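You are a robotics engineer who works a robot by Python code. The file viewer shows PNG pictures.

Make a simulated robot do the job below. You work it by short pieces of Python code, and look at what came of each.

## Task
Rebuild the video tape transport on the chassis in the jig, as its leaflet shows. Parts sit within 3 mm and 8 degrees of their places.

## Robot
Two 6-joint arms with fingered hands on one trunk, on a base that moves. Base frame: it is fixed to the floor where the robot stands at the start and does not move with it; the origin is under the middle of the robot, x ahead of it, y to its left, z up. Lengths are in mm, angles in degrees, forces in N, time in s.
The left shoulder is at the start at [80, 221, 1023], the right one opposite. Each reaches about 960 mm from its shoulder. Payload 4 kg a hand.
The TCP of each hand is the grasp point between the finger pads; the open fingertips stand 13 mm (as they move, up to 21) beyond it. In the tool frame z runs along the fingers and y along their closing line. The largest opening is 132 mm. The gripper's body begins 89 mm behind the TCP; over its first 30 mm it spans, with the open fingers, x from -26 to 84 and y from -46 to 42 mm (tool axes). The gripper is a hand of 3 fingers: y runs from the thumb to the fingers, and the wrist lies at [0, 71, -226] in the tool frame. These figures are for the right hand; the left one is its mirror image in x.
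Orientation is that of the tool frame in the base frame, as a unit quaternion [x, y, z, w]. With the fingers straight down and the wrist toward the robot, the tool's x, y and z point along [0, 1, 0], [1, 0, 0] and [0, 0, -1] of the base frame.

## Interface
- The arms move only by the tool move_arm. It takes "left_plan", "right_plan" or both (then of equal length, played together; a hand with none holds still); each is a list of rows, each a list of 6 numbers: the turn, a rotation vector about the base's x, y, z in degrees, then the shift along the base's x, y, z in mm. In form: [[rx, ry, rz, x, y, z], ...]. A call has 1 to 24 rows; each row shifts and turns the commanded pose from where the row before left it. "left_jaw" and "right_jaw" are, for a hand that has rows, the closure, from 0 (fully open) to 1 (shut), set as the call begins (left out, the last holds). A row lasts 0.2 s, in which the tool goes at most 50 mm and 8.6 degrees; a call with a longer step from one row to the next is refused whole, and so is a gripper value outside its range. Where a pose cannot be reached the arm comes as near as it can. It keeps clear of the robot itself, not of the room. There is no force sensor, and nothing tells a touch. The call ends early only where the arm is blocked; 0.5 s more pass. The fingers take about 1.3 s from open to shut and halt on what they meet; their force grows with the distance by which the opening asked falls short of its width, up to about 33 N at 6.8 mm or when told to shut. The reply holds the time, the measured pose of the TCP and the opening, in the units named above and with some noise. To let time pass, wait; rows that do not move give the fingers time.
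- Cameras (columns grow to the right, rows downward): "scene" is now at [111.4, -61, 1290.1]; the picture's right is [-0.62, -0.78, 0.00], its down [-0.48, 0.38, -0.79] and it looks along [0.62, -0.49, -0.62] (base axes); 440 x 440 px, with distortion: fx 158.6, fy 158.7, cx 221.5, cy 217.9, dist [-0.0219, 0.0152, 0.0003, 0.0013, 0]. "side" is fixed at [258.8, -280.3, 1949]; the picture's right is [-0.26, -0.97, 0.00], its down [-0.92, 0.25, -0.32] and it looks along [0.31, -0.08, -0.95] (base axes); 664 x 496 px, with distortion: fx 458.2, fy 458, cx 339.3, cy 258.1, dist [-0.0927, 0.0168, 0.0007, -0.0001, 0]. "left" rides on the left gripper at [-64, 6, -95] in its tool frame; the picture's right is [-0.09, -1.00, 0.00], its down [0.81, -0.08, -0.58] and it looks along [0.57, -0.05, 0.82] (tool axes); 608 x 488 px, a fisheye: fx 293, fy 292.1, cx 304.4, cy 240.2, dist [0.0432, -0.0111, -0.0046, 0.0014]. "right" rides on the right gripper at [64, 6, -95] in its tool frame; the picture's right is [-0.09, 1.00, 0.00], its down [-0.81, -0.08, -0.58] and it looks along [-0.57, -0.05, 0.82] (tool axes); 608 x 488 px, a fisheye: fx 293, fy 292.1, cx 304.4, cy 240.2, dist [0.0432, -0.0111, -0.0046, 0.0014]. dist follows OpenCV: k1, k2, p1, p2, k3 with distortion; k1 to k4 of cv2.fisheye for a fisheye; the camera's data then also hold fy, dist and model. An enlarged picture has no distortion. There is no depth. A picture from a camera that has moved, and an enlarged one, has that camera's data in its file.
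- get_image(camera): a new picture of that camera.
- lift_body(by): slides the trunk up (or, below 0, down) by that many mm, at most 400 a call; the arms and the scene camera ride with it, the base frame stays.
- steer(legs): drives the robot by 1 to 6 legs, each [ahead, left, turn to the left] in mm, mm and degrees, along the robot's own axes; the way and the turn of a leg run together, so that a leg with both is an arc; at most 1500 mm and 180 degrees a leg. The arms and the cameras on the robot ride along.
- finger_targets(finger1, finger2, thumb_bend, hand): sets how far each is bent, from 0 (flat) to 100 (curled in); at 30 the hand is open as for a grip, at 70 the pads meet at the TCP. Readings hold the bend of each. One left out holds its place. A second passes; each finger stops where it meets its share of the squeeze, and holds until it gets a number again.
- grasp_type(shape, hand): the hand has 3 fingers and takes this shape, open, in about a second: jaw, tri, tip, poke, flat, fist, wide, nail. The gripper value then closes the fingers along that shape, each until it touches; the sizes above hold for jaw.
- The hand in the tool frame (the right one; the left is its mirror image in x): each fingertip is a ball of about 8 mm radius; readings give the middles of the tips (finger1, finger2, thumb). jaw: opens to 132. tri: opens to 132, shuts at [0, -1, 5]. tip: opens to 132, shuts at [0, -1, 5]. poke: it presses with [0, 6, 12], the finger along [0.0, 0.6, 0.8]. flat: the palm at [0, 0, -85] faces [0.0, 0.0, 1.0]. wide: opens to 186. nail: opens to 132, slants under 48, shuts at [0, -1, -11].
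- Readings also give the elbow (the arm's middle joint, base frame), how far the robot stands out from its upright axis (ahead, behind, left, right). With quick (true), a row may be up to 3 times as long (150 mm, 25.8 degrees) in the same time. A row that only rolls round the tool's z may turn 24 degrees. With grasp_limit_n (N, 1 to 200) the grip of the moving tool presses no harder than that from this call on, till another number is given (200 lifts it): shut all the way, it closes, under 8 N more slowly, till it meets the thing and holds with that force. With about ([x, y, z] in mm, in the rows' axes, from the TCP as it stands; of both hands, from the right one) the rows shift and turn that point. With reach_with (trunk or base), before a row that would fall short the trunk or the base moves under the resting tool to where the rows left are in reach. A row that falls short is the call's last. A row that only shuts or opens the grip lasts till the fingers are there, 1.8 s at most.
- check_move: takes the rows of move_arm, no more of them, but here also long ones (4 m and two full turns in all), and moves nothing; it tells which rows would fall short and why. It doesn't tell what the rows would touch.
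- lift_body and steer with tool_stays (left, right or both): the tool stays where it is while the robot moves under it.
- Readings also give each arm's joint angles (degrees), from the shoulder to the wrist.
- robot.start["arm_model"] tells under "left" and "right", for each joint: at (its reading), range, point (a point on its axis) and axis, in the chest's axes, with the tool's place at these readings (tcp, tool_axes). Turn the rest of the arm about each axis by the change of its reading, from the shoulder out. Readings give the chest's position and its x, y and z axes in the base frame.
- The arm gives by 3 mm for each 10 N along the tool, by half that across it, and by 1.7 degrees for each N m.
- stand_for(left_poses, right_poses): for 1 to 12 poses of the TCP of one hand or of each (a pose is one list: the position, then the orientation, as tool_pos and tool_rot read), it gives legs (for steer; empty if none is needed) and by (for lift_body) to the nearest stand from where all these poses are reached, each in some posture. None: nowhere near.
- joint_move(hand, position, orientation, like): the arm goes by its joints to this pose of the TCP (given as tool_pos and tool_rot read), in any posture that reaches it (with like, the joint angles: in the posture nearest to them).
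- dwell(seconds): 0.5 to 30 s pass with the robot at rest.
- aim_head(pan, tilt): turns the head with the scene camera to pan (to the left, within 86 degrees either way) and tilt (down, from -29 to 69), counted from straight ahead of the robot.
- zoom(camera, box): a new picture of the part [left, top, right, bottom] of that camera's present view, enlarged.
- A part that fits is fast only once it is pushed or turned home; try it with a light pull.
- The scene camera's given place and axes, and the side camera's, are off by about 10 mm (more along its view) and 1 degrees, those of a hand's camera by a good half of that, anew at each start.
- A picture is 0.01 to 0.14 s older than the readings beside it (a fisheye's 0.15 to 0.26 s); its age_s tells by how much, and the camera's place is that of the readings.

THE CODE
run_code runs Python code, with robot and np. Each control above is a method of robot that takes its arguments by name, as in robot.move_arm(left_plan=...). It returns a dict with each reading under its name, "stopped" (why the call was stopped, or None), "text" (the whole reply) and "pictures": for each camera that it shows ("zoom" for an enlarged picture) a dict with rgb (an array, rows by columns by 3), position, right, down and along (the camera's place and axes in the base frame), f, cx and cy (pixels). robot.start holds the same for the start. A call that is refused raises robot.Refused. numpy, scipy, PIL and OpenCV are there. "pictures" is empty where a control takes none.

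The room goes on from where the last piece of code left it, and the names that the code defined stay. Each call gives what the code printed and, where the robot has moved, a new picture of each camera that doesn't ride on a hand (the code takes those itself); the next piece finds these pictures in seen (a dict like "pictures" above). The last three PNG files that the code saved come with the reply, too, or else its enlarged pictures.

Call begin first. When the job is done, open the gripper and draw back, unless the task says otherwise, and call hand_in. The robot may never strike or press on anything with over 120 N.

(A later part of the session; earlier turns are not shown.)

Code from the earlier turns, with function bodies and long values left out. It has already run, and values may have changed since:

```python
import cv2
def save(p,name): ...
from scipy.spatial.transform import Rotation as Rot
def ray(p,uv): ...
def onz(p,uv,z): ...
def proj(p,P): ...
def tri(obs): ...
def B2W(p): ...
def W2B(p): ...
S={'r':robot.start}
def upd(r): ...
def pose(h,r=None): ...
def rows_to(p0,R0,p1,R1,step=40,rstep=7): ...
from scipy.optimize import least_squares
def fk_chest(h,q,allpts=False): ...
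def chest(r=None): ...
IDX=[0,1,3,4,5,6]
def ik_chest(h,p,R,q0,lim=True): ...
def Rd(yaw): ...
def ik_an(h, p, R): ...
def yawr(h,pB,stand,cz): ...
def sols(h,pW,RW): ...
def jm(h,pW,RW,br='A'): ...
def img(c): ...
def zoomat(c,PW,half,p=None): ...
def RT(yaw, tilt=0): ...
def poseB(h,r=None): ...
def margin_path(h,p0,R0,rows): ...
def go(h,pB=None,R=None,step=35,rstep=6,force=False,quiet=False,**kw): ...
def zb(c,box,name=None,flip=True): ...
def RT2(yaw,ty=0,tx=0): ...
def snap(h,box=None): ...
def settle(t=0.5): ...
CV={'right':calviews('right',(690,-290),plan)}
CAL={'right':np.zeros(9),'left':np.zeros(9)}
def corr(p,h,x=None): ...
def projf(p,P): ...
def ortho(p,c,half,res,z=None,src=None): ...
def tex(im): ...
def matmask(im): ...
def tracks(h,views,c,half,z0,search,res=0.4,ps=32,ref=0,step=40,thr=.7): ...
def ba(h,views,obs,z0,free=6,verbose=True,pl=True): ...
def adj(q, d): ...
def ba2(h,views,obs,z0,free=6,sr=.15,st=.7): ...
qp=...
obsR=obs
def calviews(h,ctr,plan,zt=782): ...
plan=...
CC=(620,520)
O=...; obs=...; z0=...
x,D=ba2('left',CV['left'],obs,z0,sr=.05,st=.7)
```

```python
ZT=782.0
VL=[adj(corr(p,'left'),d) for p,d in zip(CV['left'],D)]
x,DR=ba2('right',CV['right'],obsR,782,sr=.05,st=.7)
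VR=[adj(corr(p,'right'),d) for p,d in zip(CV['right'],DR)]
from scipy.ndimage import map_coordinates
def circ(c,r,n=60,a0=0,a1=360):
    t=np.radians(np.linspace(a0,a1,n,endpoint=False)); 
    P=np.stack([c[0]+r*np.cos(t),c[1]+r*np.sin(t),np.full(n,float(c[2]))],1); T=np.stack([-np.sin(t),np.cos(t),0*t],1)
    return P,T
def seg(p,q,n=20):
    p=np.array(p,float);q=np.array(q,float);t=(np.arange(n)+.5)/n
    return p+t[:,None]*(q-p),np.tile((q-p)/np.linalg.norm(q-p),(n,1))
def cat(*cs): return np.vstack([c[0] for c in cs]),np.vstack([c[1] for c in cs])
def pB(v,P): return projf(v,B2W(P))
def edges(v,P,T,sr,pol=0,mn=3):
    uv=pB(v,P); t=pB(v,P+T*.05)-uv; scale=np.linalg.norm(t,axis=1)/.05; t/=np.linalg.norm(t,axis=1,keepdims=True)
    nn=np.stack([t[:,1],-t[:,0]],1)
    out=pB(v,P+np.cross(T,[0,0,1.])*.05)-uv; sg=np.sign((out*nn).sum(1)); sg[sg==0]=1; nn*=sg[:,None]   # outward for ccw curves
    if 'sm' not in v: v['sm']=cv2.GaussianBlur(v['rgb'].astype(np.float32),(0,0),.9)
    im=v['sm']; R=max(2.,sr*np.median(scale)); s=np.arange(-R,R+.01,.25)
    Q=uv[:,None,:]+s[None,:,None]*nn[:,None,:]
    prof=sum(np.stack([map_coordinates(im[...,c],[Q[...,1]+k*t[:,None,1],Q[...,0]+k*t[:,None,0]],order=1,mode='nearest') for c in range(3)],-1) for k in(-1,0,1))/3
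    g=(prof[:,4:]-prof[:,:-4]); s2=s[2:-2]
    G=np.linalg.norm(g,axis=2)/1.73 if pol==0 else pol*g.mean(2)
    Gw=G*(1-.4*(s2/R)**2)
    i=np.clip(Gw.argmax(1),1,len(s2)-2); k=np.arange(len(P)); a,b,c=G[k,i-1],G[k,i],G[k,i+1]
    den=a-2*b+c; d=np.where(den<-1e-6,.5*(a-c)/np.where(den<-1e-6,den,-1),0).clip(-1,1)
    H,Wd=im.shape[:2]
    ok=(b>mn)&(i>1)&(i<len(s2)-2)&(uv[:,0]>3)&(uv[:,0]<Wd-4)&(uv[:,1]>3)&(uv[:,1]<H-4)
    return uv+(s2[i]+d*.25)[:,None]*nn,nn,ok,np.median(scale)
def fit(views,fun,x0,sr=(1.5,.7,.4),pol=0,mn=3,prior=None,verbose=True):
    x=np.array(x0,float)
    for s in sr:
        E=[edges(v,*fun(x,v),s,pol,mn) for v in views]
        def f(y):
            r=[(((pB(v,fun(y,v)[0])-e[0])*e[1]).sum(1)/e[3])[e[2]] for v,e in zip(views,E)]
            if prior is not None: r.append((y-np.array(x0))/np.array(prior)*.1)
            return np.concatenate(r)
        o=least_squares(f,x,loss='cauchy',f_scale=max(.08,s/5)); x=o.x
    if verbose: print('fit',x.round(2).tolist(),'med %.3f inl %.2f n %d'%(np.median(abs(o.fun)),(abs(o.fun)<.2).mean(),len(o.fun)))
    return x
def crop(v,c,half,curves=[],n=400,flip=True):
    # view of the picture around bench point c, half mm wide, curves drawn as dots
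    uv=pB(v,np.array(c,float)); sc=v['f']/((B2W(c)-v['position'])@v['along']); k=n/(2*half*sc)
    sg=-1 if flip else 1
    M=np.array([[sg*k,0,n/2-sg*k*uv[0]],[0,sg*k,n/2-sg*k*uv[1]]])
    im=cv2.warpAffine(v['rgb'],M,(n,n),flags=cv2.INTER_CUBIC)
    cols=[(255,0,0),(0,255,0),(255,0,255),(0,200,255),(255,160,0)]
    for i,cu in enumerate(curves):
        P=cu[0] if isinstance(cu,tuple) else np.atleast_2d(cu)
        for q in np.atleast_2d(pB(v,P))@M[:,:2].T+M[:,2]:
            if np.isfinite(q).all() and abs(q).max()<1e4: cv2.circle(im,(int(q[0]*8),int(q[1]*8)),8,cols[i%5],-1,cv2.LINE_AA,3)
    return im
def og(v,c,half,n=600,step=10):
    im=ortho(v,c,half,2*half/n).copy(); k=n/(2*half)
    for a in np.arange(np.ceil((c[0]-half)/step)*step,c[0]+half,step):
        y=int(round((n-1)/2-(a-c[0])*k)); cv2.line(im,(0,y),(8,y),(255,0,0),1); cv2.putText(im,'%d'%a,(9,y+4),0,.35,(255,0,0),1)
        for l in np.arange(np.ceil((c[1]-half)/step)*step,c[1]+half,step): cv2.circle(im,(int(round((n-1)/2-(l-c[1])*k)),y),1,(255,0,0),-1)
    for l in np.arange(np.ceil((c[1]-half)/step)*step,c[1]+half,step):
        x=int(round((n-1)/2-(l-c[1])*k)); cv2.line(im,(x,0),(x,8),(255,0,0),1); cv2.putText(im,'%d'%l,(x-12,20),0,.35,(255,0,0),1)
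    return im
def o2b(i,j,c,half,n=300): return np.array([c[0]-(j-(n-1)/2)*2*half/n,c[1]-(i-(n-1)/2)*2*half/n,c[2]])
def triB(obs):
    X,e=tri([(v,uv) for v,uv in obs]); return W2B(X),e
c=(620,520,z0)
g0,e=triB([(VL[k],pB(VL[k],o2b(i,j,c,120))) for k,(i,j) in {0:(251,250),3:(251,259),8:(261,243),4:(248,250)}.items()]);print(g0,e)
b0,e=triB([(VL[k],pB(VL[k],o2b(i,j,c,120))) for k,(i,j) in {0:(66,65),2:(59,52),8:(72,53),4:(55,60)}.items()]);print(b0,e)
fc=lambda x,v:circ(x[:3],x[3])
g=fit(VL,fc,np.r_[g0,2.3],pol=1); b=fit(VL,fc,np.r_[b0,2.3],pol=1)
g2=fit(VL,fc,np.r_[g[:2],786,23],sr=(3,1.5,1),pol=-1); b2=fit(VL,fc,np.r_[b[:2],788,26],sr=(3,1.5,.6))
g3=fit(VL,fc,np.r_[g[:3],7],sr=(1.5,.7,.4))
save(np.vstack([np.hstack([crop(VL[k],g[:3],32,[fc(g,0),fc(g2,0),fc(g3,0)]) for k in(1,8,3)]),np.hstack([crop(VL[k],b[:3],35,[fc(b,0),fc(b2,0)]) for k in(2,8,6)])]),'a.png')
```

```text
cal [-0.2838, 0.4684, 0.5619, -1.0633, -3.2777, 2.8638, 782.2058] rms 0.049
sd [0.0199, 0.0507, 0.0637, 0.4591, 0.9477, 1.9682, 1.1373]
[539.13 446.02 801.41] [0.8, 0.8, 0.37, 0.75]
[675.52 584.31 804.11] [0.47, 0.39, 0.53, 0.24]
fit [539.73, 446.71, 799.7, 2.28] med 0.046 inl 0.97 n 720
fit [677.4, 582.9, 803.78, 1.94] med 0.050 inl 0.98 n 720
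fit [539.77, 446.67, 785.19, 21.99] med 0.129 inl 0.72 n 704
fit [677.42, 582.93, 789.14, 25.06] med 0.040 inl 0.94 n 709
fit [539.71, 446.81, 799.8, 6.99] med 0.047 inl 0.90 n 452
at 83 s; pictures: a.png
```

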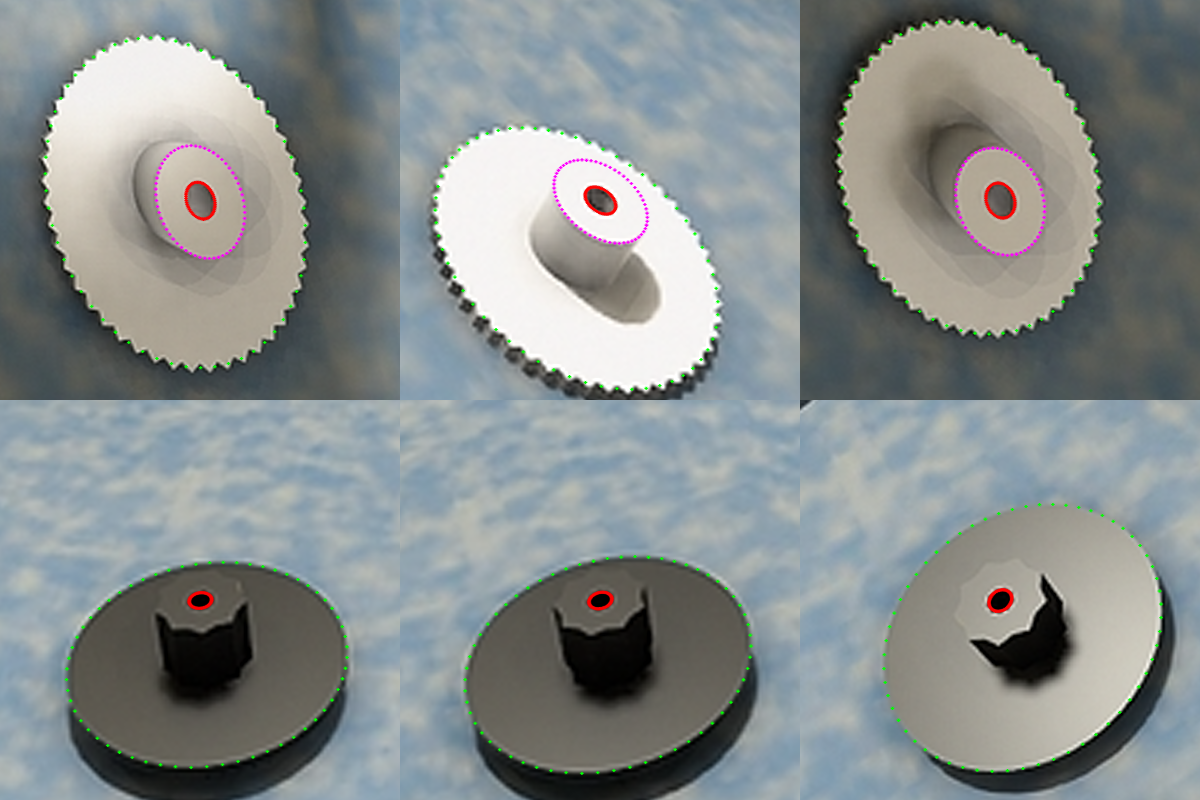

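```python
PARTS={'gear':g,'black':b}
go('right',[640,-300,960],110)
def views_at(h,plan,box=[144,10,464,330]):
    out=[]
    for pb,yaw,ty,tx in plan:
        try: go(h,pb,RT2(yaw,ty,tx))
        except RuntimeError as e: print('skip',pb,yaw,e); continue
        settle(); p,_=snap(h,box); p['tool']=pose(h); p['h']=h; out.append(p)
    return out
CHR=views_at('right',[((600,-110,950),100,0,0),((620,-50,940),95,0,0),((670,-60,935),95,0,0),((620,-20,935),130,0,0),((660,-100,935),140,0,0),((560,-50,930),100,-12,0),((640,10,940),160,0,0)])
save(np.vstack([np.hstack([p['rgb'][::-1,::-1] for p in CHR[:2]]),np.hstack([p['rgb'][::-1,::-1] for p in CHR[2:4]])]),'a.png')
```

```text
right at [ 640.1 -299.2  958.2] yaw 110.0 tilt 0.2 w 131.9 mg 24
right at [ 599.5 -111.8  950.8] yaw 100.1 tilt 0.3 w 131.9 mg 2
skip (620, -50, 940) 95 margin -2.2 at [ -31.   11.    0.   92.  -40. -117.  -78.]
right at [669.4 -61.6 932.4] yaw 95.0 tilt 0.3 w 131.9 mg 2
right at [620.  -18.9 936.3] yaw 130.1 tilt 0.3 w 131.9 mg 5
right at [660.1 -98.8 936.5] yaw 139.9 tilt 0.3 w 131.9 mg 22
right at [561.4 -49.2 930.7] yaw 100.1 tilt 11.9 w 131.9 mg 4
right at [637.8  10.7 937.8] yaw 159.7 tilt 0.2 w 131.9 mg 7
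at 98 s; pictures: scene, side, a.png
```

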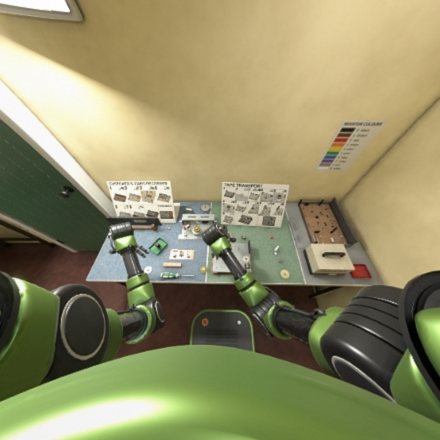

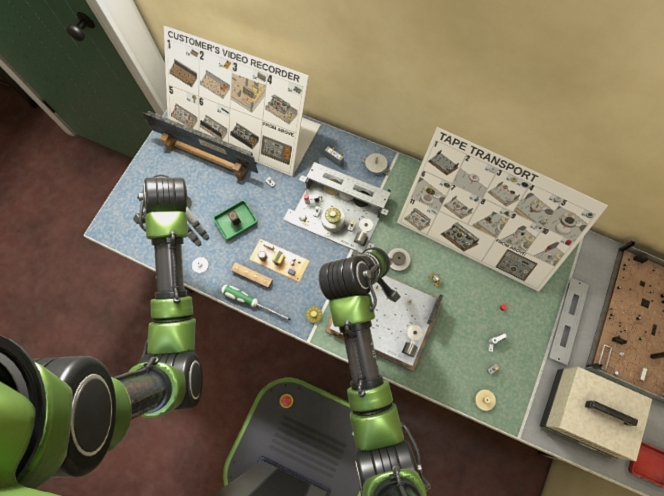

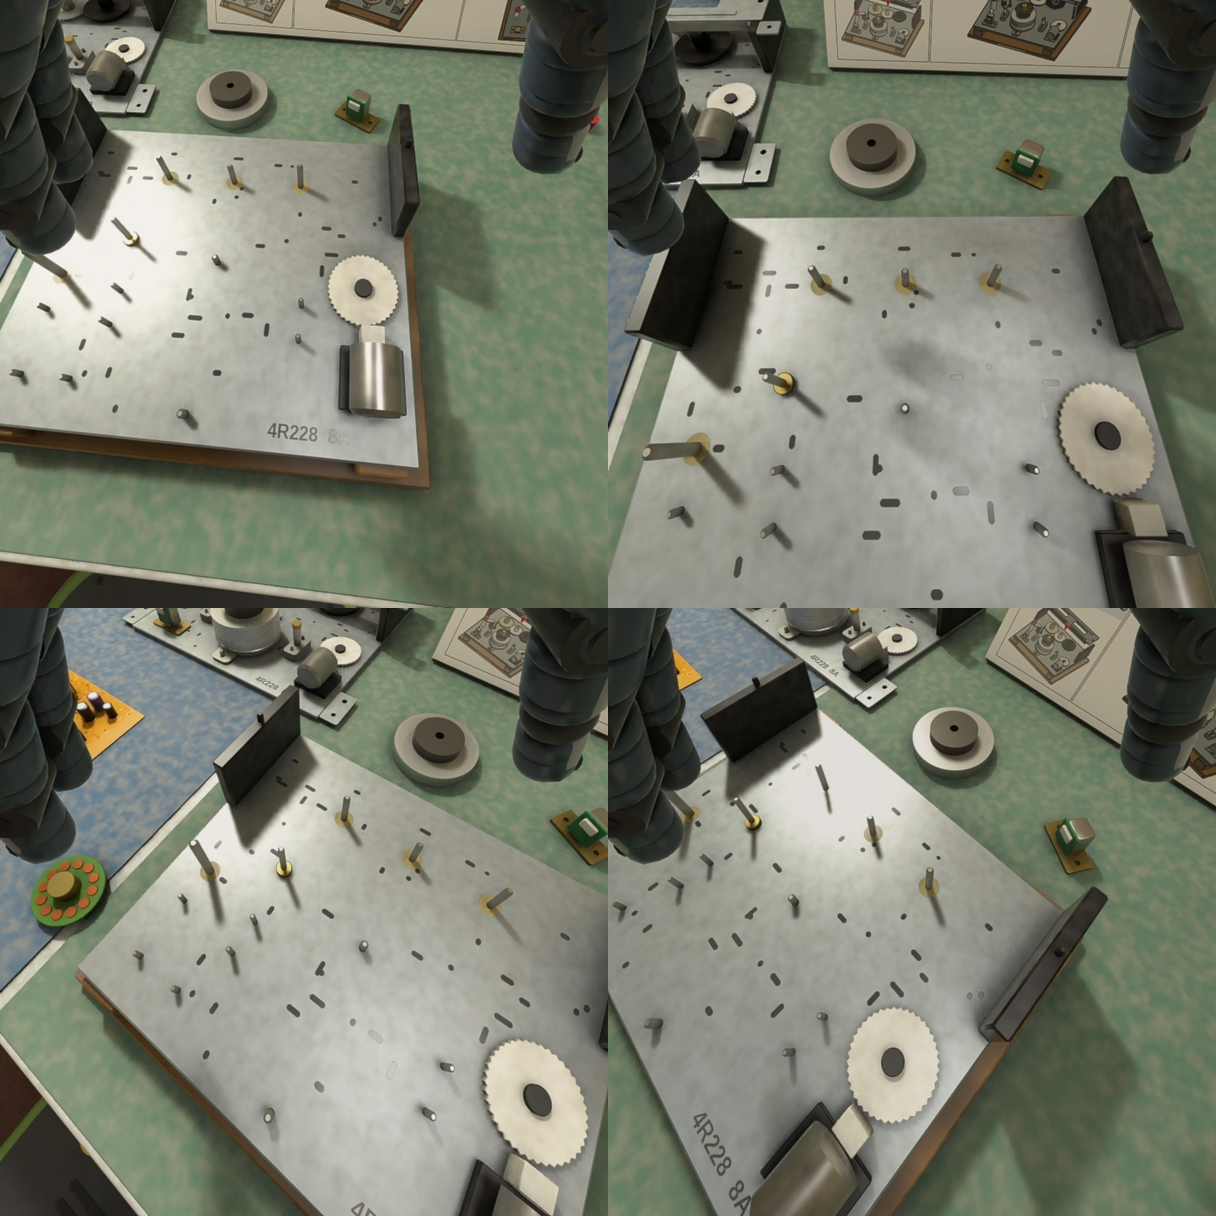

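```python
go('right',[640,-150,950],130); go('right',[640,-330,950],110)
go('left',[620,200,950],-120)
CHL=views_at('left',[((600,60,940),-120,0,0),((660,20,930),-115,0,0),((620,-20,930),-135,0,0),((680,-50,930),-130,0,0),((640,-20,930),-165,0,0),((600,-70,930),-150,0,0)])
save(np.vstack([np.hstack([p['rgb'][::-1,::-1] for p in CHL[:2]]),np.hstack([p['rgb'][::-1,::-1] for p in CHL[2:4]])]),'a.png')
```

```text
right at [ 638.5 -150.9  950.1] yaw 130.2 tilt 0.4 w 131.9 mg 25
right at [ 641.4 -331.2  949.8] yaw 110.0 tilt 0.5 w 131.9 mg 26
left at [620.  200.6 950.9] yaw -120.2 tilt 0.3 w 131.7 mg 22
left at [598.6  57.6 938.5] yaw -120.2 tilt 0.1 w 131.7 mg 11
left at [660.3  20.3 930.2] yaw -114.7 tilt 0.3 w 131.7 mg 12
left at [620.5 -19.4 932.1] yaw -135.1 tilt 0.5 w 131.7 mg 14
left at [677.5 -48.2 930.9] yaw -129.8 tilt 0.3 w 131.7 mg 20
left at [640.6 -19.8 928.1] yaw -164.9 tilt 0.2 w 131.7 mg 23
left at [600.4 -69.5 930.1] yaw -149.9 tilt 0.2 w 131.7 mg 25
at 115 s; pictures: scene, side, a.png
```

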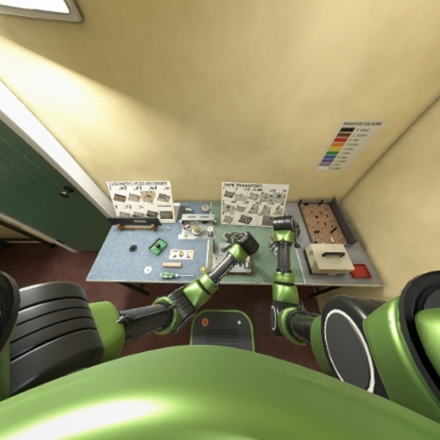

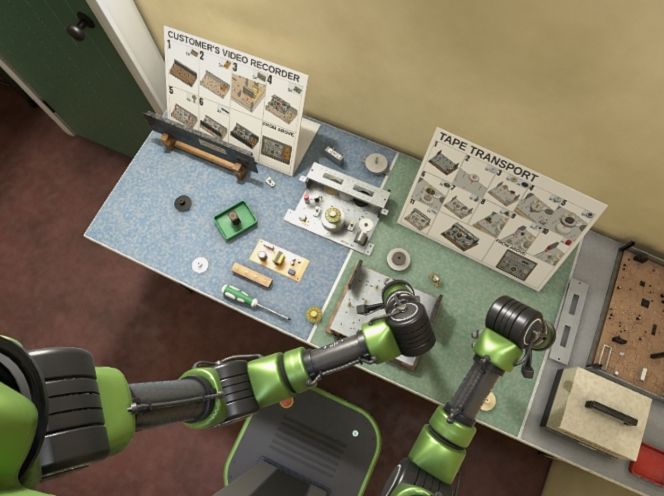

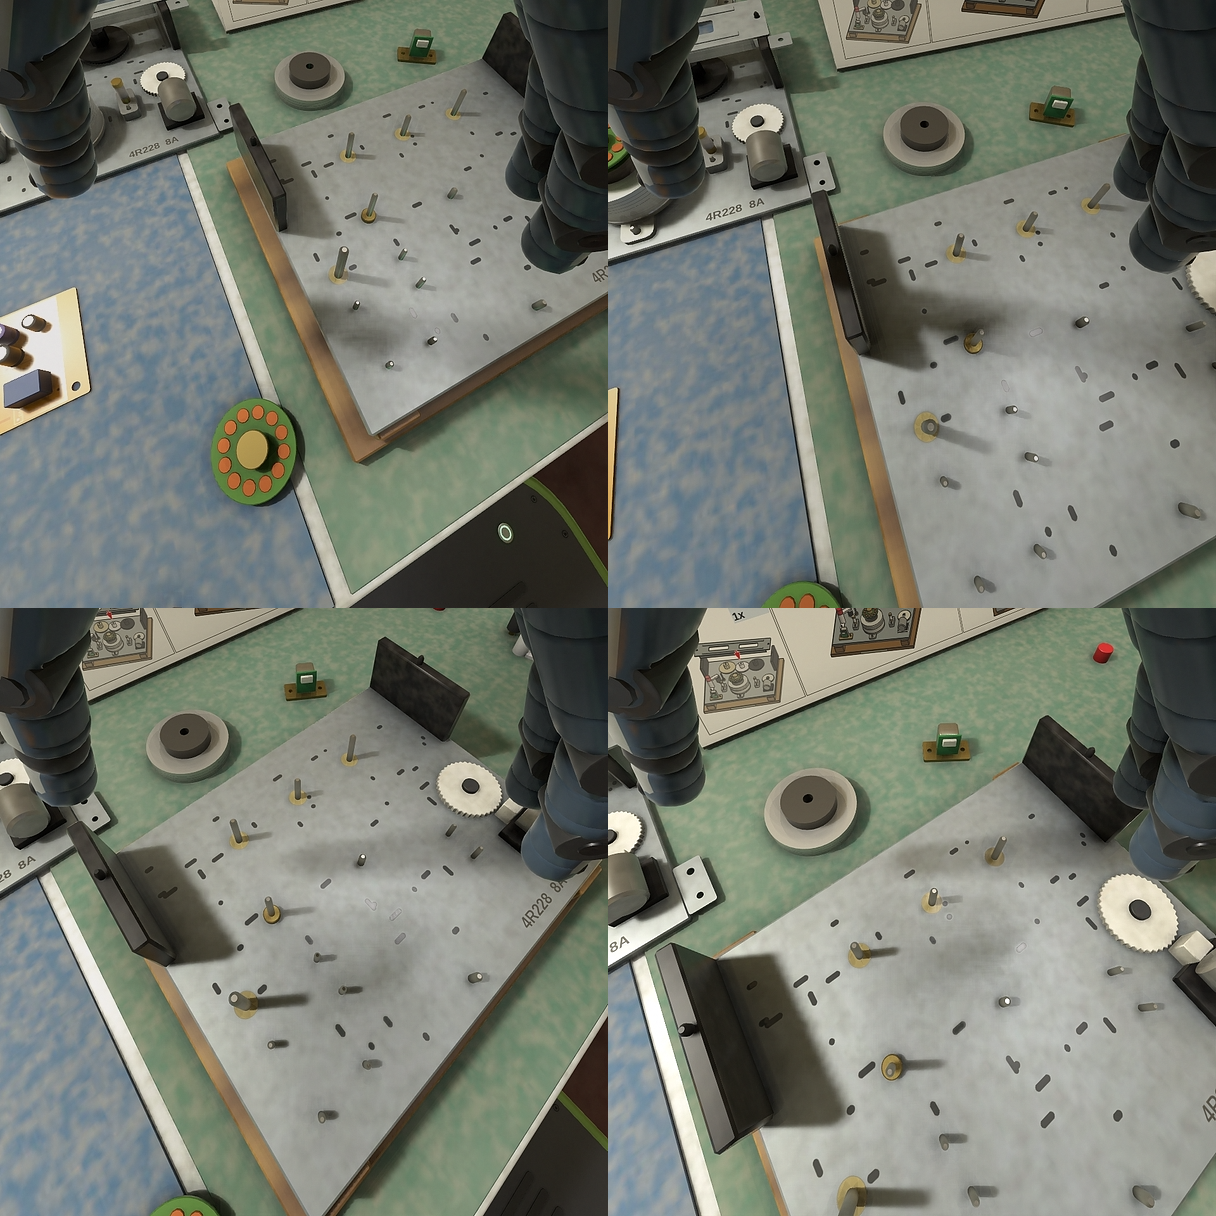

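```python
CH=[corr(p,p['h']) for p in CHR+CHL]
def dark(im,res=.25):
    g=np.log(im.astype(np.float32).mean(2)+8); k=int(7/res)|1
    return cv2.morphologyEx(cv2.GaussianBlur(g,(0,0),.25/res),cv2.MORPH_BLACKHAT,cv2.getStructuringElement(cv2.MORPH_ELLIPSE,(k,k)))
best=[]
for z in np.arange(795,825,1.):
    T=np.array([cv2.GaussianBlur(dark(ortho(v,(630,-55,z),70,.5),.5),(0,0),1.5) for v in CH]); best.append((np.median(T,0).std(),z))
print(sorted(best)[-3:]); zp=max(best)[1]
MC=(630,-55); MH=140; MRES=.25
O=np.array([ortho(v,(MC[0],MC[1],zp),MH,MRES) for v in CH]).astype(np.float32); O[O.sum(-1)==0]=np.nan
med=np.nan_to_num(np.nanmedian(O,0)).astype(np.uint8); save(med,'a.png')
```

```text
[(np.float32(0.07694562), np.float64(815.0)), (np.float32(0.07815484), np.float64(813.0)), (np.float32(0.078499086), np.float64(814.0))]
at 115 s; pictures: a.png
```

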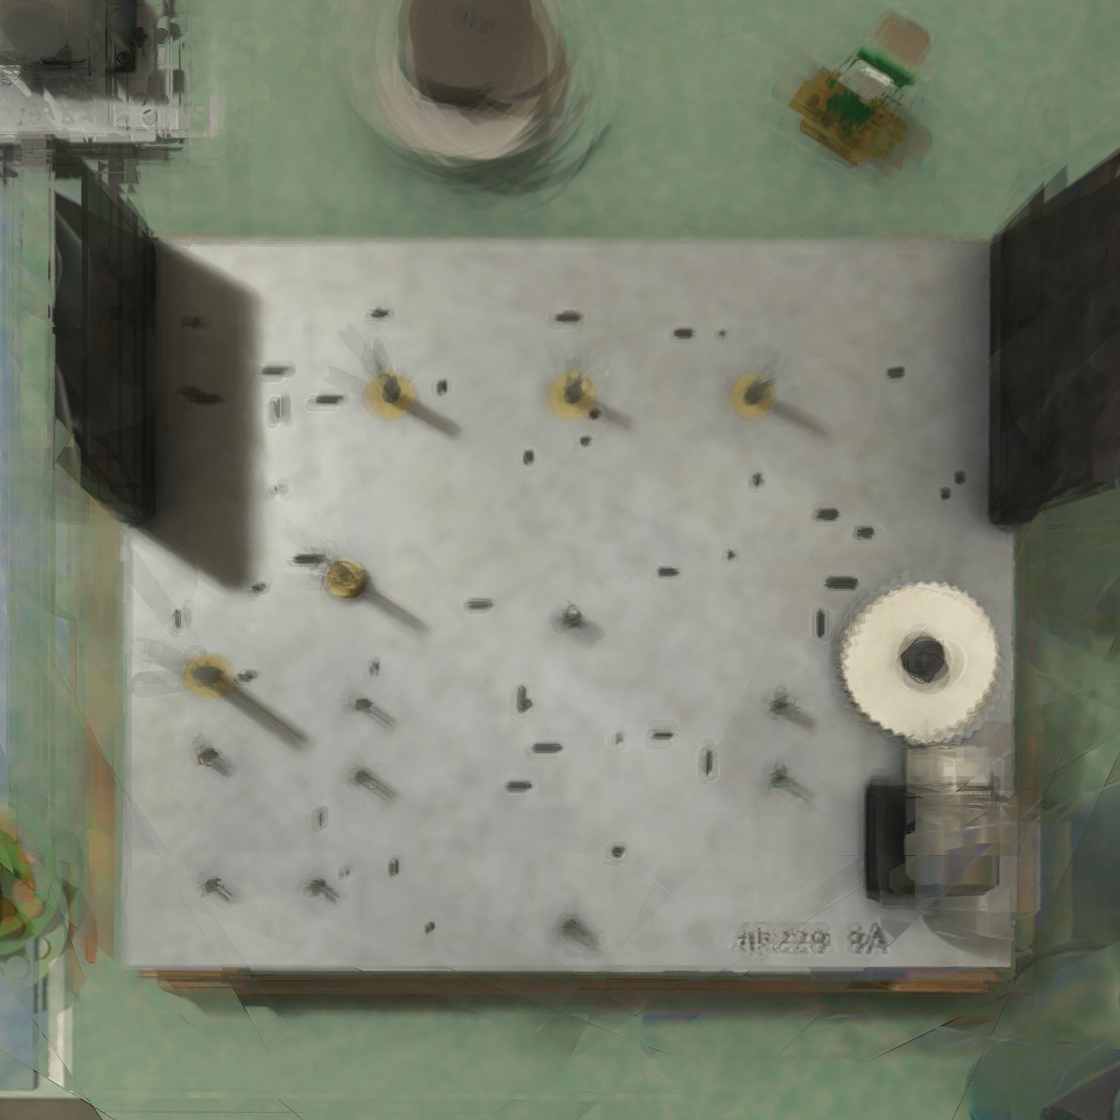

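```python
SL0=[(379,313,'H',20),(568,317,'H',26),(684,333,'H',20),(896,372,'H',18),(275,370,'H',30),(326,400,'H',32),(278,409,'V',28),(442,386,'V',14),(585,440,'H',10),(529,457,'V',14),(757,480,'V',12),(960,477,'V',12),(945,493,'V',11),(827,514,'H',22),(864,532,'H',20),(730,554,'H',9),(668,572,'H',22),(841,582,'H',32),(821,623,'V',28),(480,604,'H',26),(310,558,'H',30),(258,588,'H',12),(179,618,'V',22),(279,489,'H',14),(374,667,'V',14),(247,677,'H',18),(547,748,'H',30),(519,786,'H',24),(619,738,'V',12),(662,735,'H',24),(708,762,'V',32),(320,819,'V',20),(394,867,'V',18),(617,852,'H',12),(430,928,'H',10),(195,322,'H',18)]
def m2b(x,y): return np.array([MC[0]-(y-559.5)*MRES,MC[1]-(x-559.5)*MRES])
SLO=np.array([s[2]=='V' for s in SL0]); SLP=np.array([np.r_[m2b(s[0],s[1]),max(.05,s[3]*MRES/2-1.15),1.15] for s in SL0]); ZP=814.
NS=16
def slots(SLP,z):
    t=np.radians(np.arange(NS)*360/NS+11.25); u=np.stack([np.cos(t),np.sin(t)],1)
    ax=np.where(SLO[:,None],[1.,0],[0,1.]); sg=np.sign(ax@u.T)
    P=SLP[:,None,:2]+SLP[:,None,3:4]*u[None]+sg[...,None]*SLP[:,None,2:3]*ax[:,None,:]
    P=np.concatenate([P,np.full(P.shape[:2]+(1,),z)],-1).reshape(-1,3); T=np.tile(np.stack([-u[:,1],u[:,0],0*t],1),(len(SLP),1))
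    return P,T
def slotimg(res=.5):
    n=int(2*MH/res); im=np.zeros((n,n),np.uint8)
    for s,v in zip(SLP,SLO):
        d=np.array([s[2],0]) if v else np.array([0,s[2]]); q=[((MC[1]-p[1])/res+(n-1)/2,(MC[0]-p[0])/res+(n-1)/2) for p in(s[:2]-d,s[:2]+d)]
        cv2.line(im,tuple(int(c*8) for c in q[0]),tuple(int(c*8) for c in q[1]),255,int(2*s[3]/res),cv2.LINE_AA,3)
    return im.astype(np.float32)/255
def coarse(v,srch=5):
    res=.5; o=ortho(v,(MC[0],MC[1],ZP),MH,res); d=np.minimum(dark(o,res),.5); d[o.sum(2)==0]=0; d=cv2.GaussianBlur(d,(0,0),1); d-=cv2.GaussianBlur(d,(0,0),5)
    s=int(srch/res); t=slotimg(res)[s:-s,s:-s]; m=cv2.matchTemplate(d,t,cv2.TM_CCORR); _,mx,_,(x,y)=cv2.minMaxLoc(m)
    return np.array([0,0,0,(y-s)*res,(x-s)*res,0])
def goodslots(v,e,P,tol):
    r=((pB(v,P)-e[0])*e[1]).sum(1)/e[3]; ok=(e[2]&(abs(r)<tol)).reshape(-1,NS)
    return (ok&(ok.mean(1)>.7)[:,None]).ravel()
DV=np.array([coarse(v) for v in CH]); print(DV[:,3:5].T)
for v in CH: v['sm']=cv2.GaussianBlur(v['rgb'].astype(np.float32),(0,0),.7)
from scipy.sparse import lil_matrix
for sr,tol in[(1.1,1.1),(.8,.8),(.6,.45),(.5,.3)]:
    P,T=slots(SLP,ZP); VV=[adj(v,d) for v,d in zip(CH,DV)]; E=[edges(v,P,T,sr,1,2) for v in VV]; G=[goodslots(v,e,P,tol) for v,e in zip(VV,E)]
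    ns=SLP.size; SL1=SLP.copy()
    def f(x):
        P,_=slots(x[1:1+ns].reshape(-1,4),x[0]); Dv=x[1+ns:].reshape(-1,6)
        r=np.concatenate([(((pB(adj(v,d),P)-e[0])*e[1]).sum(1)/e[3])[g_] for v,d,e,g_ in zip(CH,Dv,E,G)])/.15
        r=np.sign(r)*np.sqrt(np.log1p(r*r))
        return np.r_[r,(Dv/[.07,.07,.07,1,1,1]).ravel(),(x[1:1+ns]-SL1.ravel())/2]
    o=least_squares(f,np.r_[ZP,SLP.ravel(),DV.ravel()],max_nfev=12); ZP=o.x[0]; SLP=o.x[1:1+ns].reshape(-1,4); DV=o.x[1+ns:].reshape(-1,6)
    n=sum(g_.sum() for g_ in G); print(ZP,n,np.median(abs(o.fun[:n]))*.15,[int(g_.sum()/NS) for g_ in G])
print(DV.round(2)); VC=[adj(v,d) for v,d in zip(CH,DV)]
O=np.array([ortho(v,(MC[0],MC[1],ZP),MH,MRES) for v in VC]).astype(np.float32); O[O.sum(-1)==0]=np.nan
med=np.nan_to_num(np.nanmedian(O,0)).astype(np.uint8); save(med,'a.png')
```

```text
[[-0.5 -1.5  0.   1.   0.   0.  -1.   0.   0.   1.5  0.   0.5]
 [ 1.   0.5  0.5  1.   0.   0.   0.5  0.   0.  -1.5 -1.5 -1. ]]
813.3113263970054 4375 0.05251132029447257 [29, 16, 20, 21, 26, 22, 21, 22, 12, 25, 27, 27]
813.0977128064192 6327 0.050393351038136996 [32, 32, 35, 32, 33, 27, 30, 29, 36, 32, 36, 36]
813.0073607455757 6269 0.05064813468834926 [31, 31, 34, 31, 33, 27, 29, 28, 36, 32, 36, 36]
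812.9674655492088 6094 0.04876715867910169 [31, 29, 33, 31, 33, 26, 28, 28, 35, 31, 35, 35]
[[-0.06  0.03  0.   -1.18  0.98  1.74]
 [ 0.04 -0.02  0.03 -1.82  0.59  2.44]
 [-0.01 -0.02 -0.03 -0.87  1.06  1.93]
 [ 0.02 -0.08  0.03  0.92  0.2   2.04]
 [ 0.01 -0.   -0.   -2.06  0.35  1.91]
 [ 0.06 -0.02  0.01  0.03 -0.09  1.46]
 [ 0.01  0.05  0.03  0.23 -0.11 -2.78]
 [ 0.03  0.04  0.05  0.25  0.3  -1.18]
 [ 0.06  0.04 -0.02  1.4  -0.29 -3.21]
 [ 0.07 -0.01 -0.02  1.94 -1.4  -1.63]
 [ 0.06 -0.    0.03  0.14 -1.18 -1.33]
 [ 0.03 -0.02 -0.    0.91 -0.65 -1.37]]
at 115 s; pictures: a.png
```

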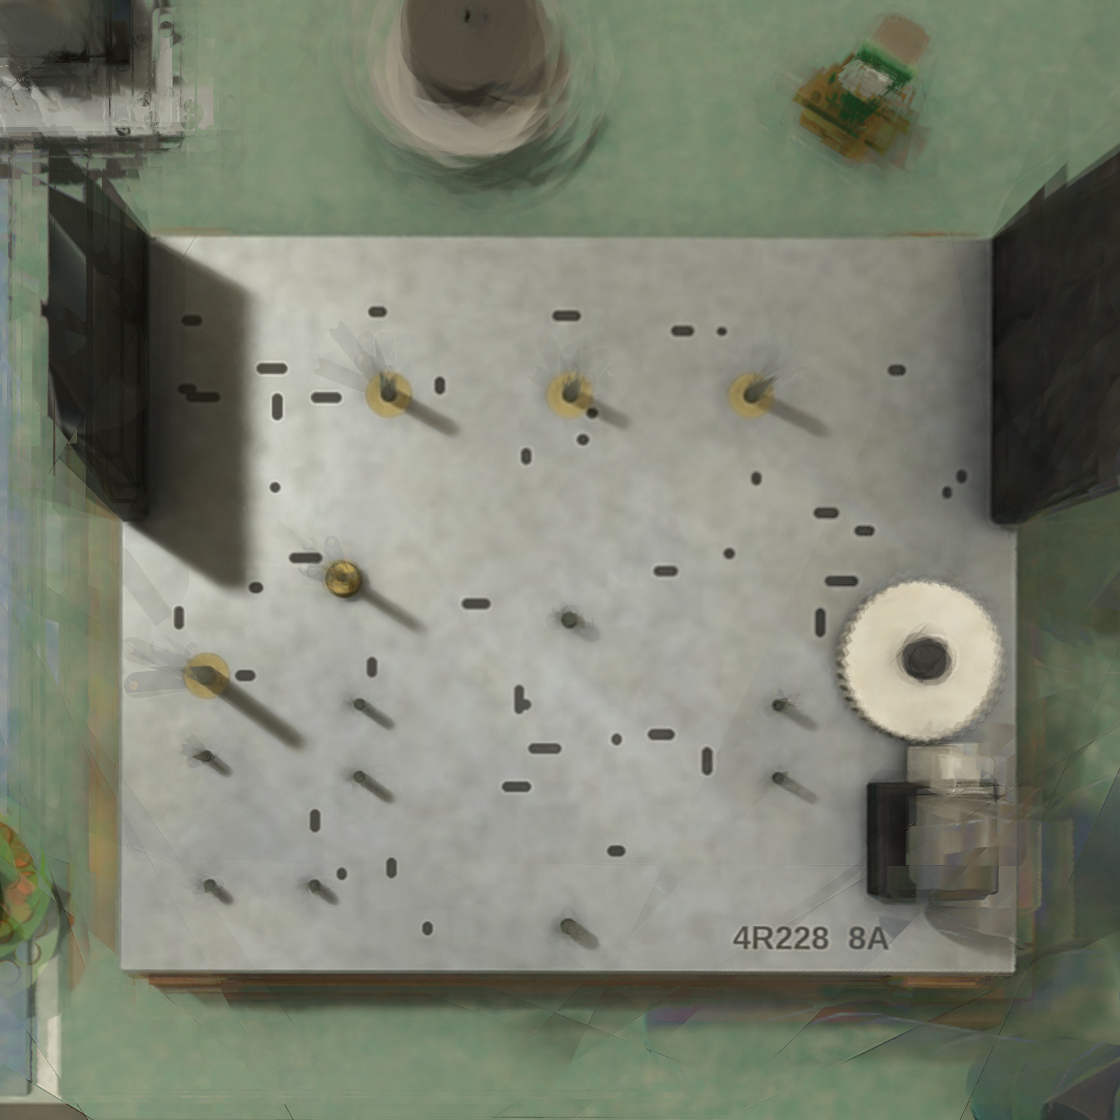

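```python
def cylsil(c,r,z0,z1,v,n=10):
    o=W2B(v['position']); d=np.array([c[0]-o[0],c[1]-o[1]]); D=np.linalg.norm(d); d/=D; s=min(.99,r/D); nn=np.array([-d[1],d[0]]); 
    out=[]
    for sg in(1,-1):
        q=np.array(c[:2])+r*(sg*nn*np.sqrt(1-s*s)-d*s); out.append(seg([*q,z0],[*q,z1],n))
    return cat(*out)
PIN0={'reelL':(388,395,22),'idler':(570,395,20),'reelR':(751,395,22),'capstan':(343,578,25),'post':(206,676,40),'tail':(205,756,8),'gL1':(359,704,11),'gL2':(359,777,11),'gR1':(778,705,11),'gR2':(778,777,11),'dB':(569,620,8),'dF':(568,927,8),'h1':(209,886,8),'h2':(314,886,8)}
PIN={}
for k,(x,y,h) in PIN0.items():
    c=m2b(x,y); vs=[v for v in VC if np.linalg.norm(W2B(v['position'])[:2]-c)>45]
    print(k,end=' '); f_=fit(vs,lambda x,v:cylsil(x[:2],x[2],ZP+(6 if k=='capstan' else 1.5),ZP+h-3,v),np.r_[c,1.6 if k!='post' else 2.4],sr=(1,.6,.4)); PIN[k]=np.r_[f_,h]
ims=[]
for k in PIN:
    p=PIN[k]; sc=[np.linalg.norm(W2B(v['position'])[:2]-p[:2]) if (abs(pB(v,np.r_[p[:2],ZP])-304)<230).all() else 0 for v in VC]; v=VC[int(np.argsort(sc)[-2])]
    im=crop(v,np.r_[p[:2],ZP+p[3]/2],max(10,p[3]*.55),[np.array([[p[0],p[1],ZP+z] for z in range(0,51,5)]),cylsil(p[:2],p[2],ZP,ZP+p[3],v,4)],n=240); cv2.putText(im,k,(3,14),0,.5,(0,0,255),1); ims.append(im)
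ims.append(ims[0]*0)
save(np.vstack([np.hstack(ims[i:i+5]) for i in(0,5,10)]),'a.png')
```

```text
reelL fit [671.36, -12.22, 1.94] med 0.111 inl 0.84 n 219
idler fit [671.2, -57.52, 1.95] med 0.092 inl 0.74 n 240
reelR fit [671.1, -102.85, 1.94] med 0.077 inl 0.79 n 240
capstan fit [625.08, -0.97, 1.71] med 0.136 inl 0.68 n 198
post fit [601.02, 33.29, 2.43] med 0.096 inl 0.81 n 160
tail fit [580.89, 33.32, 1.45] med 0.083 inl 0.82 n 140
gL1 fit [593.86, -4.95, 1.47] med 0.102 inl 0.69 n 180
gL2 fit [575.74, -4.88, 1.47] med 0.095 inl 0.74 n 200
gR1 fit [593.57, -109.68, 1.47] med 0.075 inl 0.76 n 191
gR2 fit [575.46, -109.57, 1.47] med 0.067 inl 0.79 n 156
dB fit [614.87, -57.39, 2.0] med 0.087 inl 0.75 n 200
dF fit [538.41, -57.1, 2.0] med 0.106 inl 0.67 n 187
h1 fit [548.68, 32.32, 1.53] med 0.128 inl 0.67 n 150
h2 fit [548.62, 6.21, 1.46] med 0.099 inl 0.74 n 155
at 115 s; pictures: a.png
```

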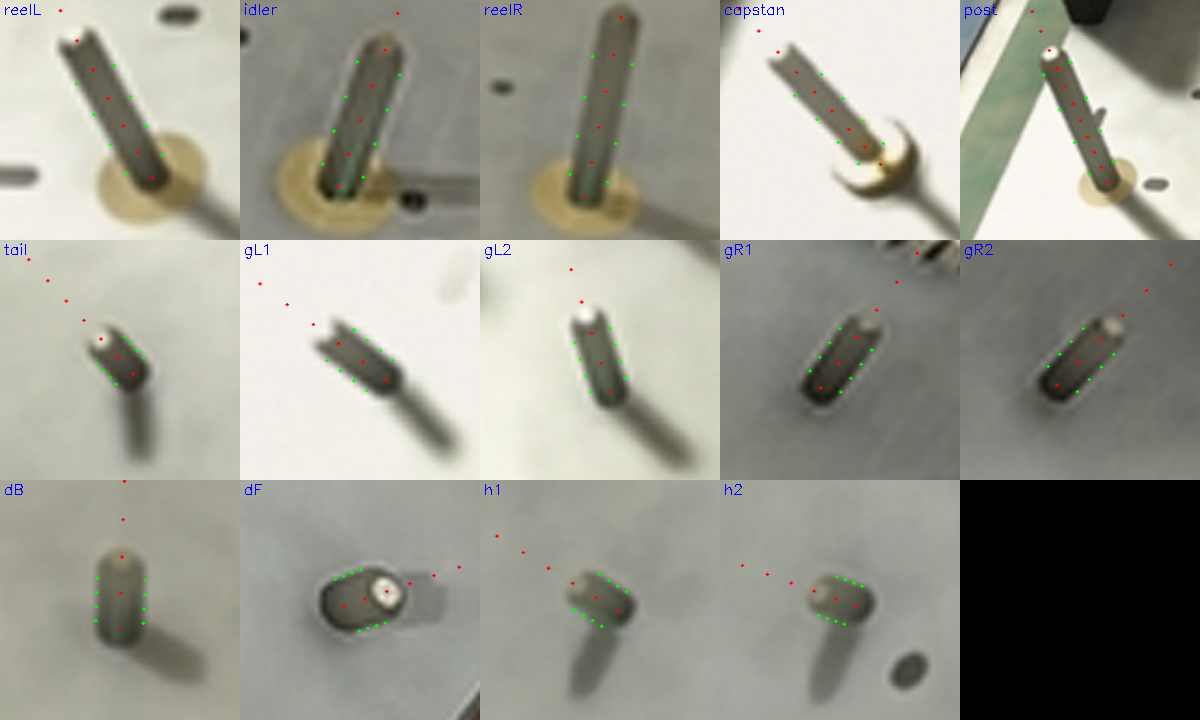

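```python
for k,h in dict(reelL=25,reelR=25,idler=21,capstan=28,post=45,tail=10,gL1=13,gL2=13,gR1=13,gR2=13,dB=10,dF=10,h1=10,h2=10).items(): PIN[k][3]=h
go('left',[600,200,940],-130); go('left',[545,446,920],-115)
Z=[0.]*6
def jaw(h,v,n=1,**kw):
    r=upd(robot.move_arm(**{h+'_plan':[Z]*n,h+'_jaw':float(v)},**kw)); return r
FT={};ims=[]
for sh in ['jaw','tri','tip','nail']:
    upd(robot.grasp_type(shape=sh,hand='left')); FT[sh]=[]
    for v in [0,.3,.5,.6,.7,.8,.9,1]:
        r=jaw('left',v); FT[sh].append((v,r['left_gripper_width'],r['left_fingertips'])); print(sh,v,r['left_gripper_width'],r['left_fingertips'],r['left_bend'])
        if v==.8: settle(); ims.append(img('left')['rgb'][::-1,::-1])
upd(robot.grasp_type(shape='jaw',hand='left'))
save(np.vstack([np.hstack(ims[:2]),np.hstack(ims[2:])]),'a.png')
```

```text
left at [599.7 201.  940.1] yaw -130.3 tilt 0.1 w 131.7 mg 24
left at [545.3 446.2 919. ] yaw -114.6 tilt 0.1 w 131.7 mg 30
jaw 0 131.7 [[-12.1, 73.9, 5.0], [11.5, 74.4, 5.3], [0.1, -75.2, 3.2]] [30.0, 30.0, 30.0]
jaw 0.3 91.0 [[-12.5, 54.0, 5.2], [11.7, 54.2, 4.8], [0.1, -53.5, 3.6]] [42.0, 42.0, 43.0]
jaw 0.5 64.8 [[-12.0, 40.2, 5.9], [12.3, 39.7, 4.8], [-0.3, -41.6, 4.2]] [50.0, 50.0, 50.0]
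jaw 0.6 51.7 [[-12.6, 34.3, 4.5], [12.2, 33.1, 4.4], [0.0, -34.9, 3.5]] [54.0, 54.0, 54.0]
jaw 0.7 39.6 [[-12.4, 27.7, 4.9], [11.8, 26.7, 4.7], [-0.4, -28.1, 3.3]] [59.0, 59.0, 58.0]
jaw 0.8 25.3 [[-12.7, 21.3, 5.0], [12.2, 20.8, 4.8], [0.0, -22.1, 4.0]] [62.0, 62.0, 62.0]
jaw 0.9 12.7 [[-12.5, 12.4, 4.6], [12.5, 12.3, 3.7], [0.4, -11.6, 2.9]] [68.0, 68.0, 67.0]
jaw 1 0.2 [[-11.7, 1.0, 2.9], [12.2, 1.6, 3.0], [-0.4, 1.0, 1.3]] [73.0, 73.0, 72.0]
tri 0 131.8 [[-11.7, 72.9, 6.0], [11.7, 72.4, 5.7], [0.7, -75.0, 4.6]] [30.0, 30.0, 25.0]
tri 0.3 94.3 [[-12.3, 54.0, 5.7], [11.4, 54.0, 6.4], [-0.3, -55.2, 4.7]] [42.0, 42.0, 41.0]
tri 0.5 64.7 [[-11.9, 41.5, 4.8], [11.5, 41.0, 6.6], [0.3, -40.7, 4.2]] [50.0, 50.0, 50.0]
tri 0.6 51.6 [[-11.9, 34.9, 6.4], [12.7, 35.4, 4.8], [-0.1, -34.6, 4.3]] [54.0, 54.0, 54.0]
tri 0.7 38.7 [[-12.2, 28.3, 5.6], [12.2, 28.3, 6.3], [0.1, -29.3, 3.9]] [58.0, 58.0, 58.0]
tri 0.8 25.5 [[-11.1, 20.7, 5.4], [12.3, 20.9, 5.1], [-0.1, -22.1, 3.4]] [62.0, 62.0, 62.0]
tri 0.9 13.6 [[-12.7, 15.9, 5.4], [11.9, 14.4, 6.1], [0.8, -16.0, 4.4]] [66.0, 66.0, 65.0]
tri 1 0.3 [[-12.4, -2.3, 1.7], [12.0, -1.7, 2.4], [-0.4, 2.1, -0.9]] [74.0, 74.0, 75.0]
tip 0 132.0 [[-11.6, 74.2, 6.3], [11.9, 74.2, 6.3], [-0.2, -74.7, 4.0]] [30.0, 30.0, 29.0]
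tip 0.3 90.8 [[-12.1, 53.2, 5.0], [12.0, 53.4, 5.5], [0.2, -55.8, 4.7]] [42.0, 42.0, 42.0]
tip 0.5 65.7 [[-12.7, 41.7, 4.8], [12.0, 41.0, 5.2], [-0.3, -41.5, 4.5]] [50.0, 50.0, 50.0]
tip 0.6 52.1 [[-11.9, 34.8, 5.7], [11.9, 34.4, 4.7], [-0.1, -35.3, 3.9]] [54.0, 54.0, 54.0]
tip 0.7 38.5 [[-12.2, 27.3, 5.1], [11.6, 26.6, 4.7], [0.2, -28.8, 3.7]] [59.0, 59.0, 58.0]
tip 0.8 24.0 [[-11.7, 17.9, 3.5], [11.6, 17.0, 3.4], [-0.4, -15.7, 2.3]] [65.0, 65.0, 64.0]
tip 0.9 11.7 [[-12.5, 13.3, 4.9], [12.1, 13.3, 5.3], [0.6, -14.1, 4.3]] [67.0, 67.0, 66.0]
tip 1 0.0 [[-11.9, -2.2, 1.7], [12.0, -1.8, 2.0], [0.9, 1.1, -0.9]] [74.0, 74.0, 76.0]
nail 0 132.1 [[-12.5, 73.9, 5.0], [11.7, 73.0, 4.6], [0.5, -75.5, 3.8]] [30.0, 30.0, 30.0]
nail 0.3 91.4 [[-12.3, 54.7, 5.3], [11.9, 53.5, 5.4], [-0.3, -53.4, 3.9]] [42.0, 42.0, 43.0]
nail 0.5 66.4 [[-12.0, 39.8, 1.1], [11.7, 40.9, 0.5], [-0.6, -42.7, 0.1]] [51.0, 51.0, 48.0]
nail 0.6 52.3 [[-11.1, 32.8, -8.0], [12.3, 32.3, -8.0], [0.1, -33.5, -8.4]] [58.0, 58.0, 48.0]
nail 0.7 38.2 [[-12.1, 26.5, -11.1], [12.1, 27.1, -10.4], [0.0, -28.2, -11.7]] [63.0, 63.0, 48.0]
nail 0.8 24.5 [[-11.7, 19.2, -11.6], [12.2, 18.7, -12.2], [0.0, -18.3, -13.9]] [70.0, 70.0, 48.0]
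nail 0.9 12.4 [[-11.5, 13.2, -11.8], [12.4, 12.3, -11.9], [0.6, -12.9, -13.8]] [73.0, 73.0, 54.0]
nail 1 0.3 [[-11.2, 0.6, -13.7], [11.4, 0.8, -14.0], [-0.2, 0.6, -17.8]] [78.0, 78.0, 64.0]
at 161 s; pictures: scene, side, a.png
```

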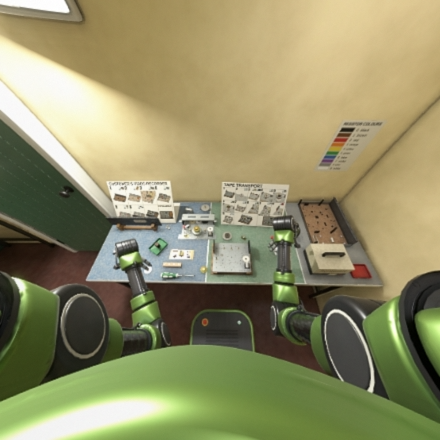

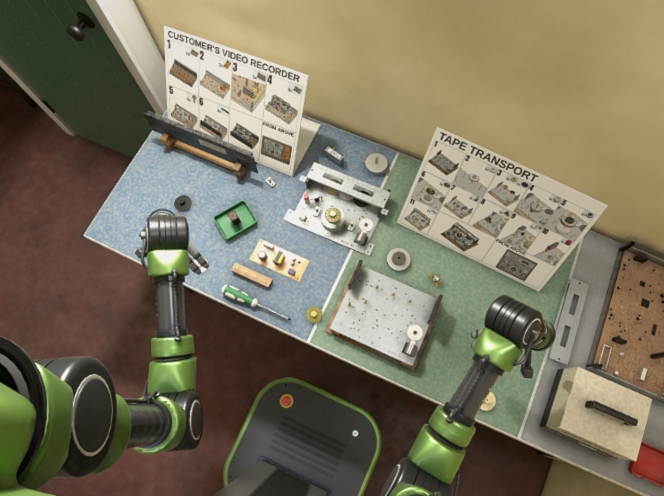

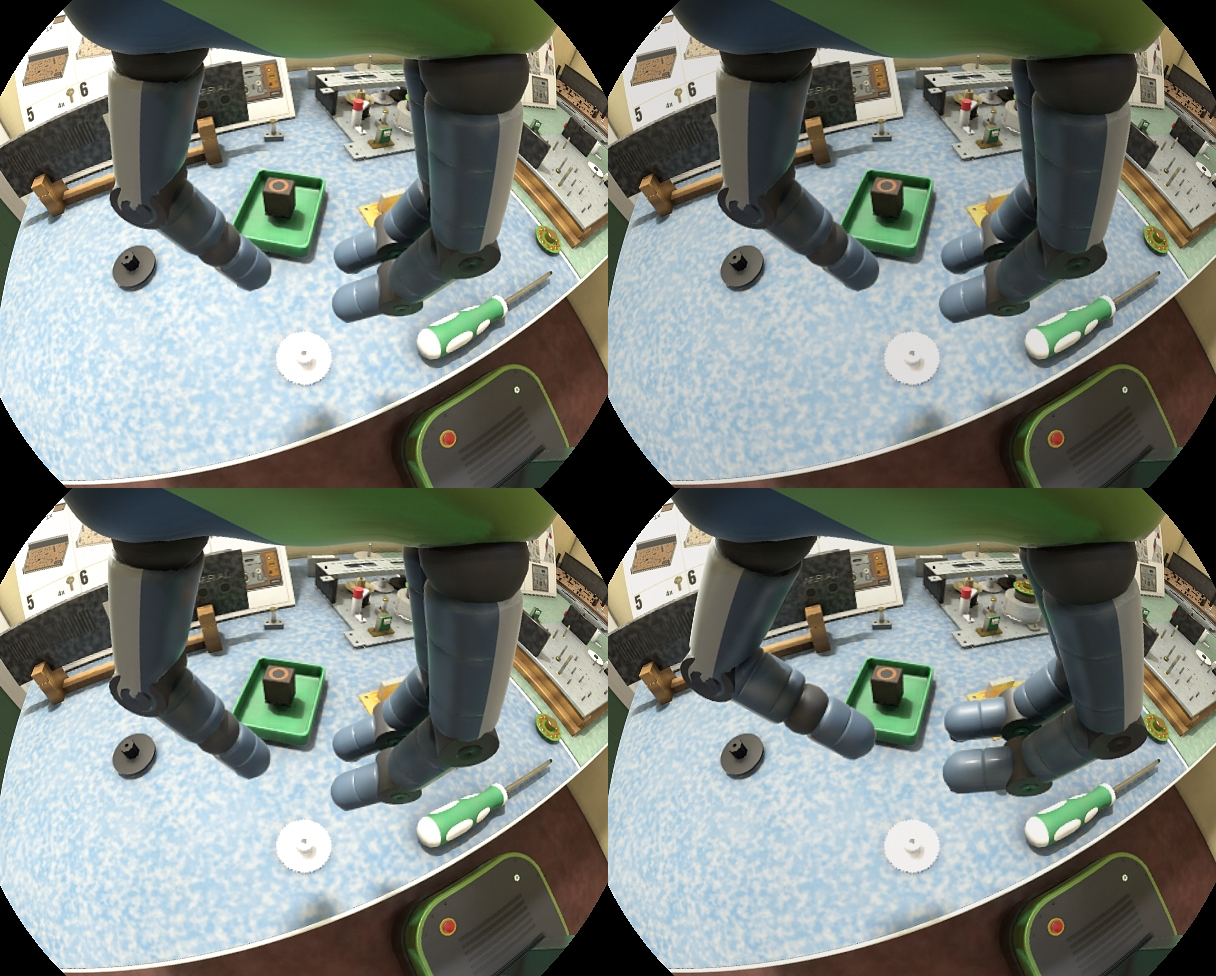

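```python
def toolpt(h,x,r=None):
    p,R=pose(h,r); return W2B(p+R.apply(x))
def sph(c,r,v,n=48):
    o=W2B(v['position']); d=c-o; D=np.linalg.norm(d); d/=D; u=np.cross(d,[0,0,1.]); u/=np.linalg.norm(u); w=np.cross(d,u)
    t=np.linspace(0,2*np.pi,n,endpoint=False); rr=r*np.sqrt(1-(r/D)**2)
    return c-d*r*r/D+rr*(np.cos(t)[:,None]*u+np.sin(t)[:,None]*w), -np.sin(t)[:,None]*u+np.cos(t)[:,None]*w
def look(h,box=[204,130,404,330]):
    p,_=snap(h,box); p['h']=h; v=corr(p,h); v['tool']=pose(h); return v
ims=[]
for h in['left','right']:
    jaw(h,.8); r=settle(); v=look(h)
    ims.append(crop(v,toolpt(h,[0,0,0]),42,[sph(toolpt(h,t),8,v) for t in r[h+'_fingertips']]+[toolpt(h,[0,0,0])],n=600)); print(r[h+'_fingertips'])
save(np.hstack(ims),'a.png')
```

```text
[[-12.0, 20.5, 4.8], [12.7, 20.9, 4.6], [0.5, -23.0, 4.5]]
[[12.0, 21.1, 5.7], [-11.6, 21.2, 4.2], [-0.4, -21.7, 4.3]]
at 167 s; pictures: scene, side, a.png
```

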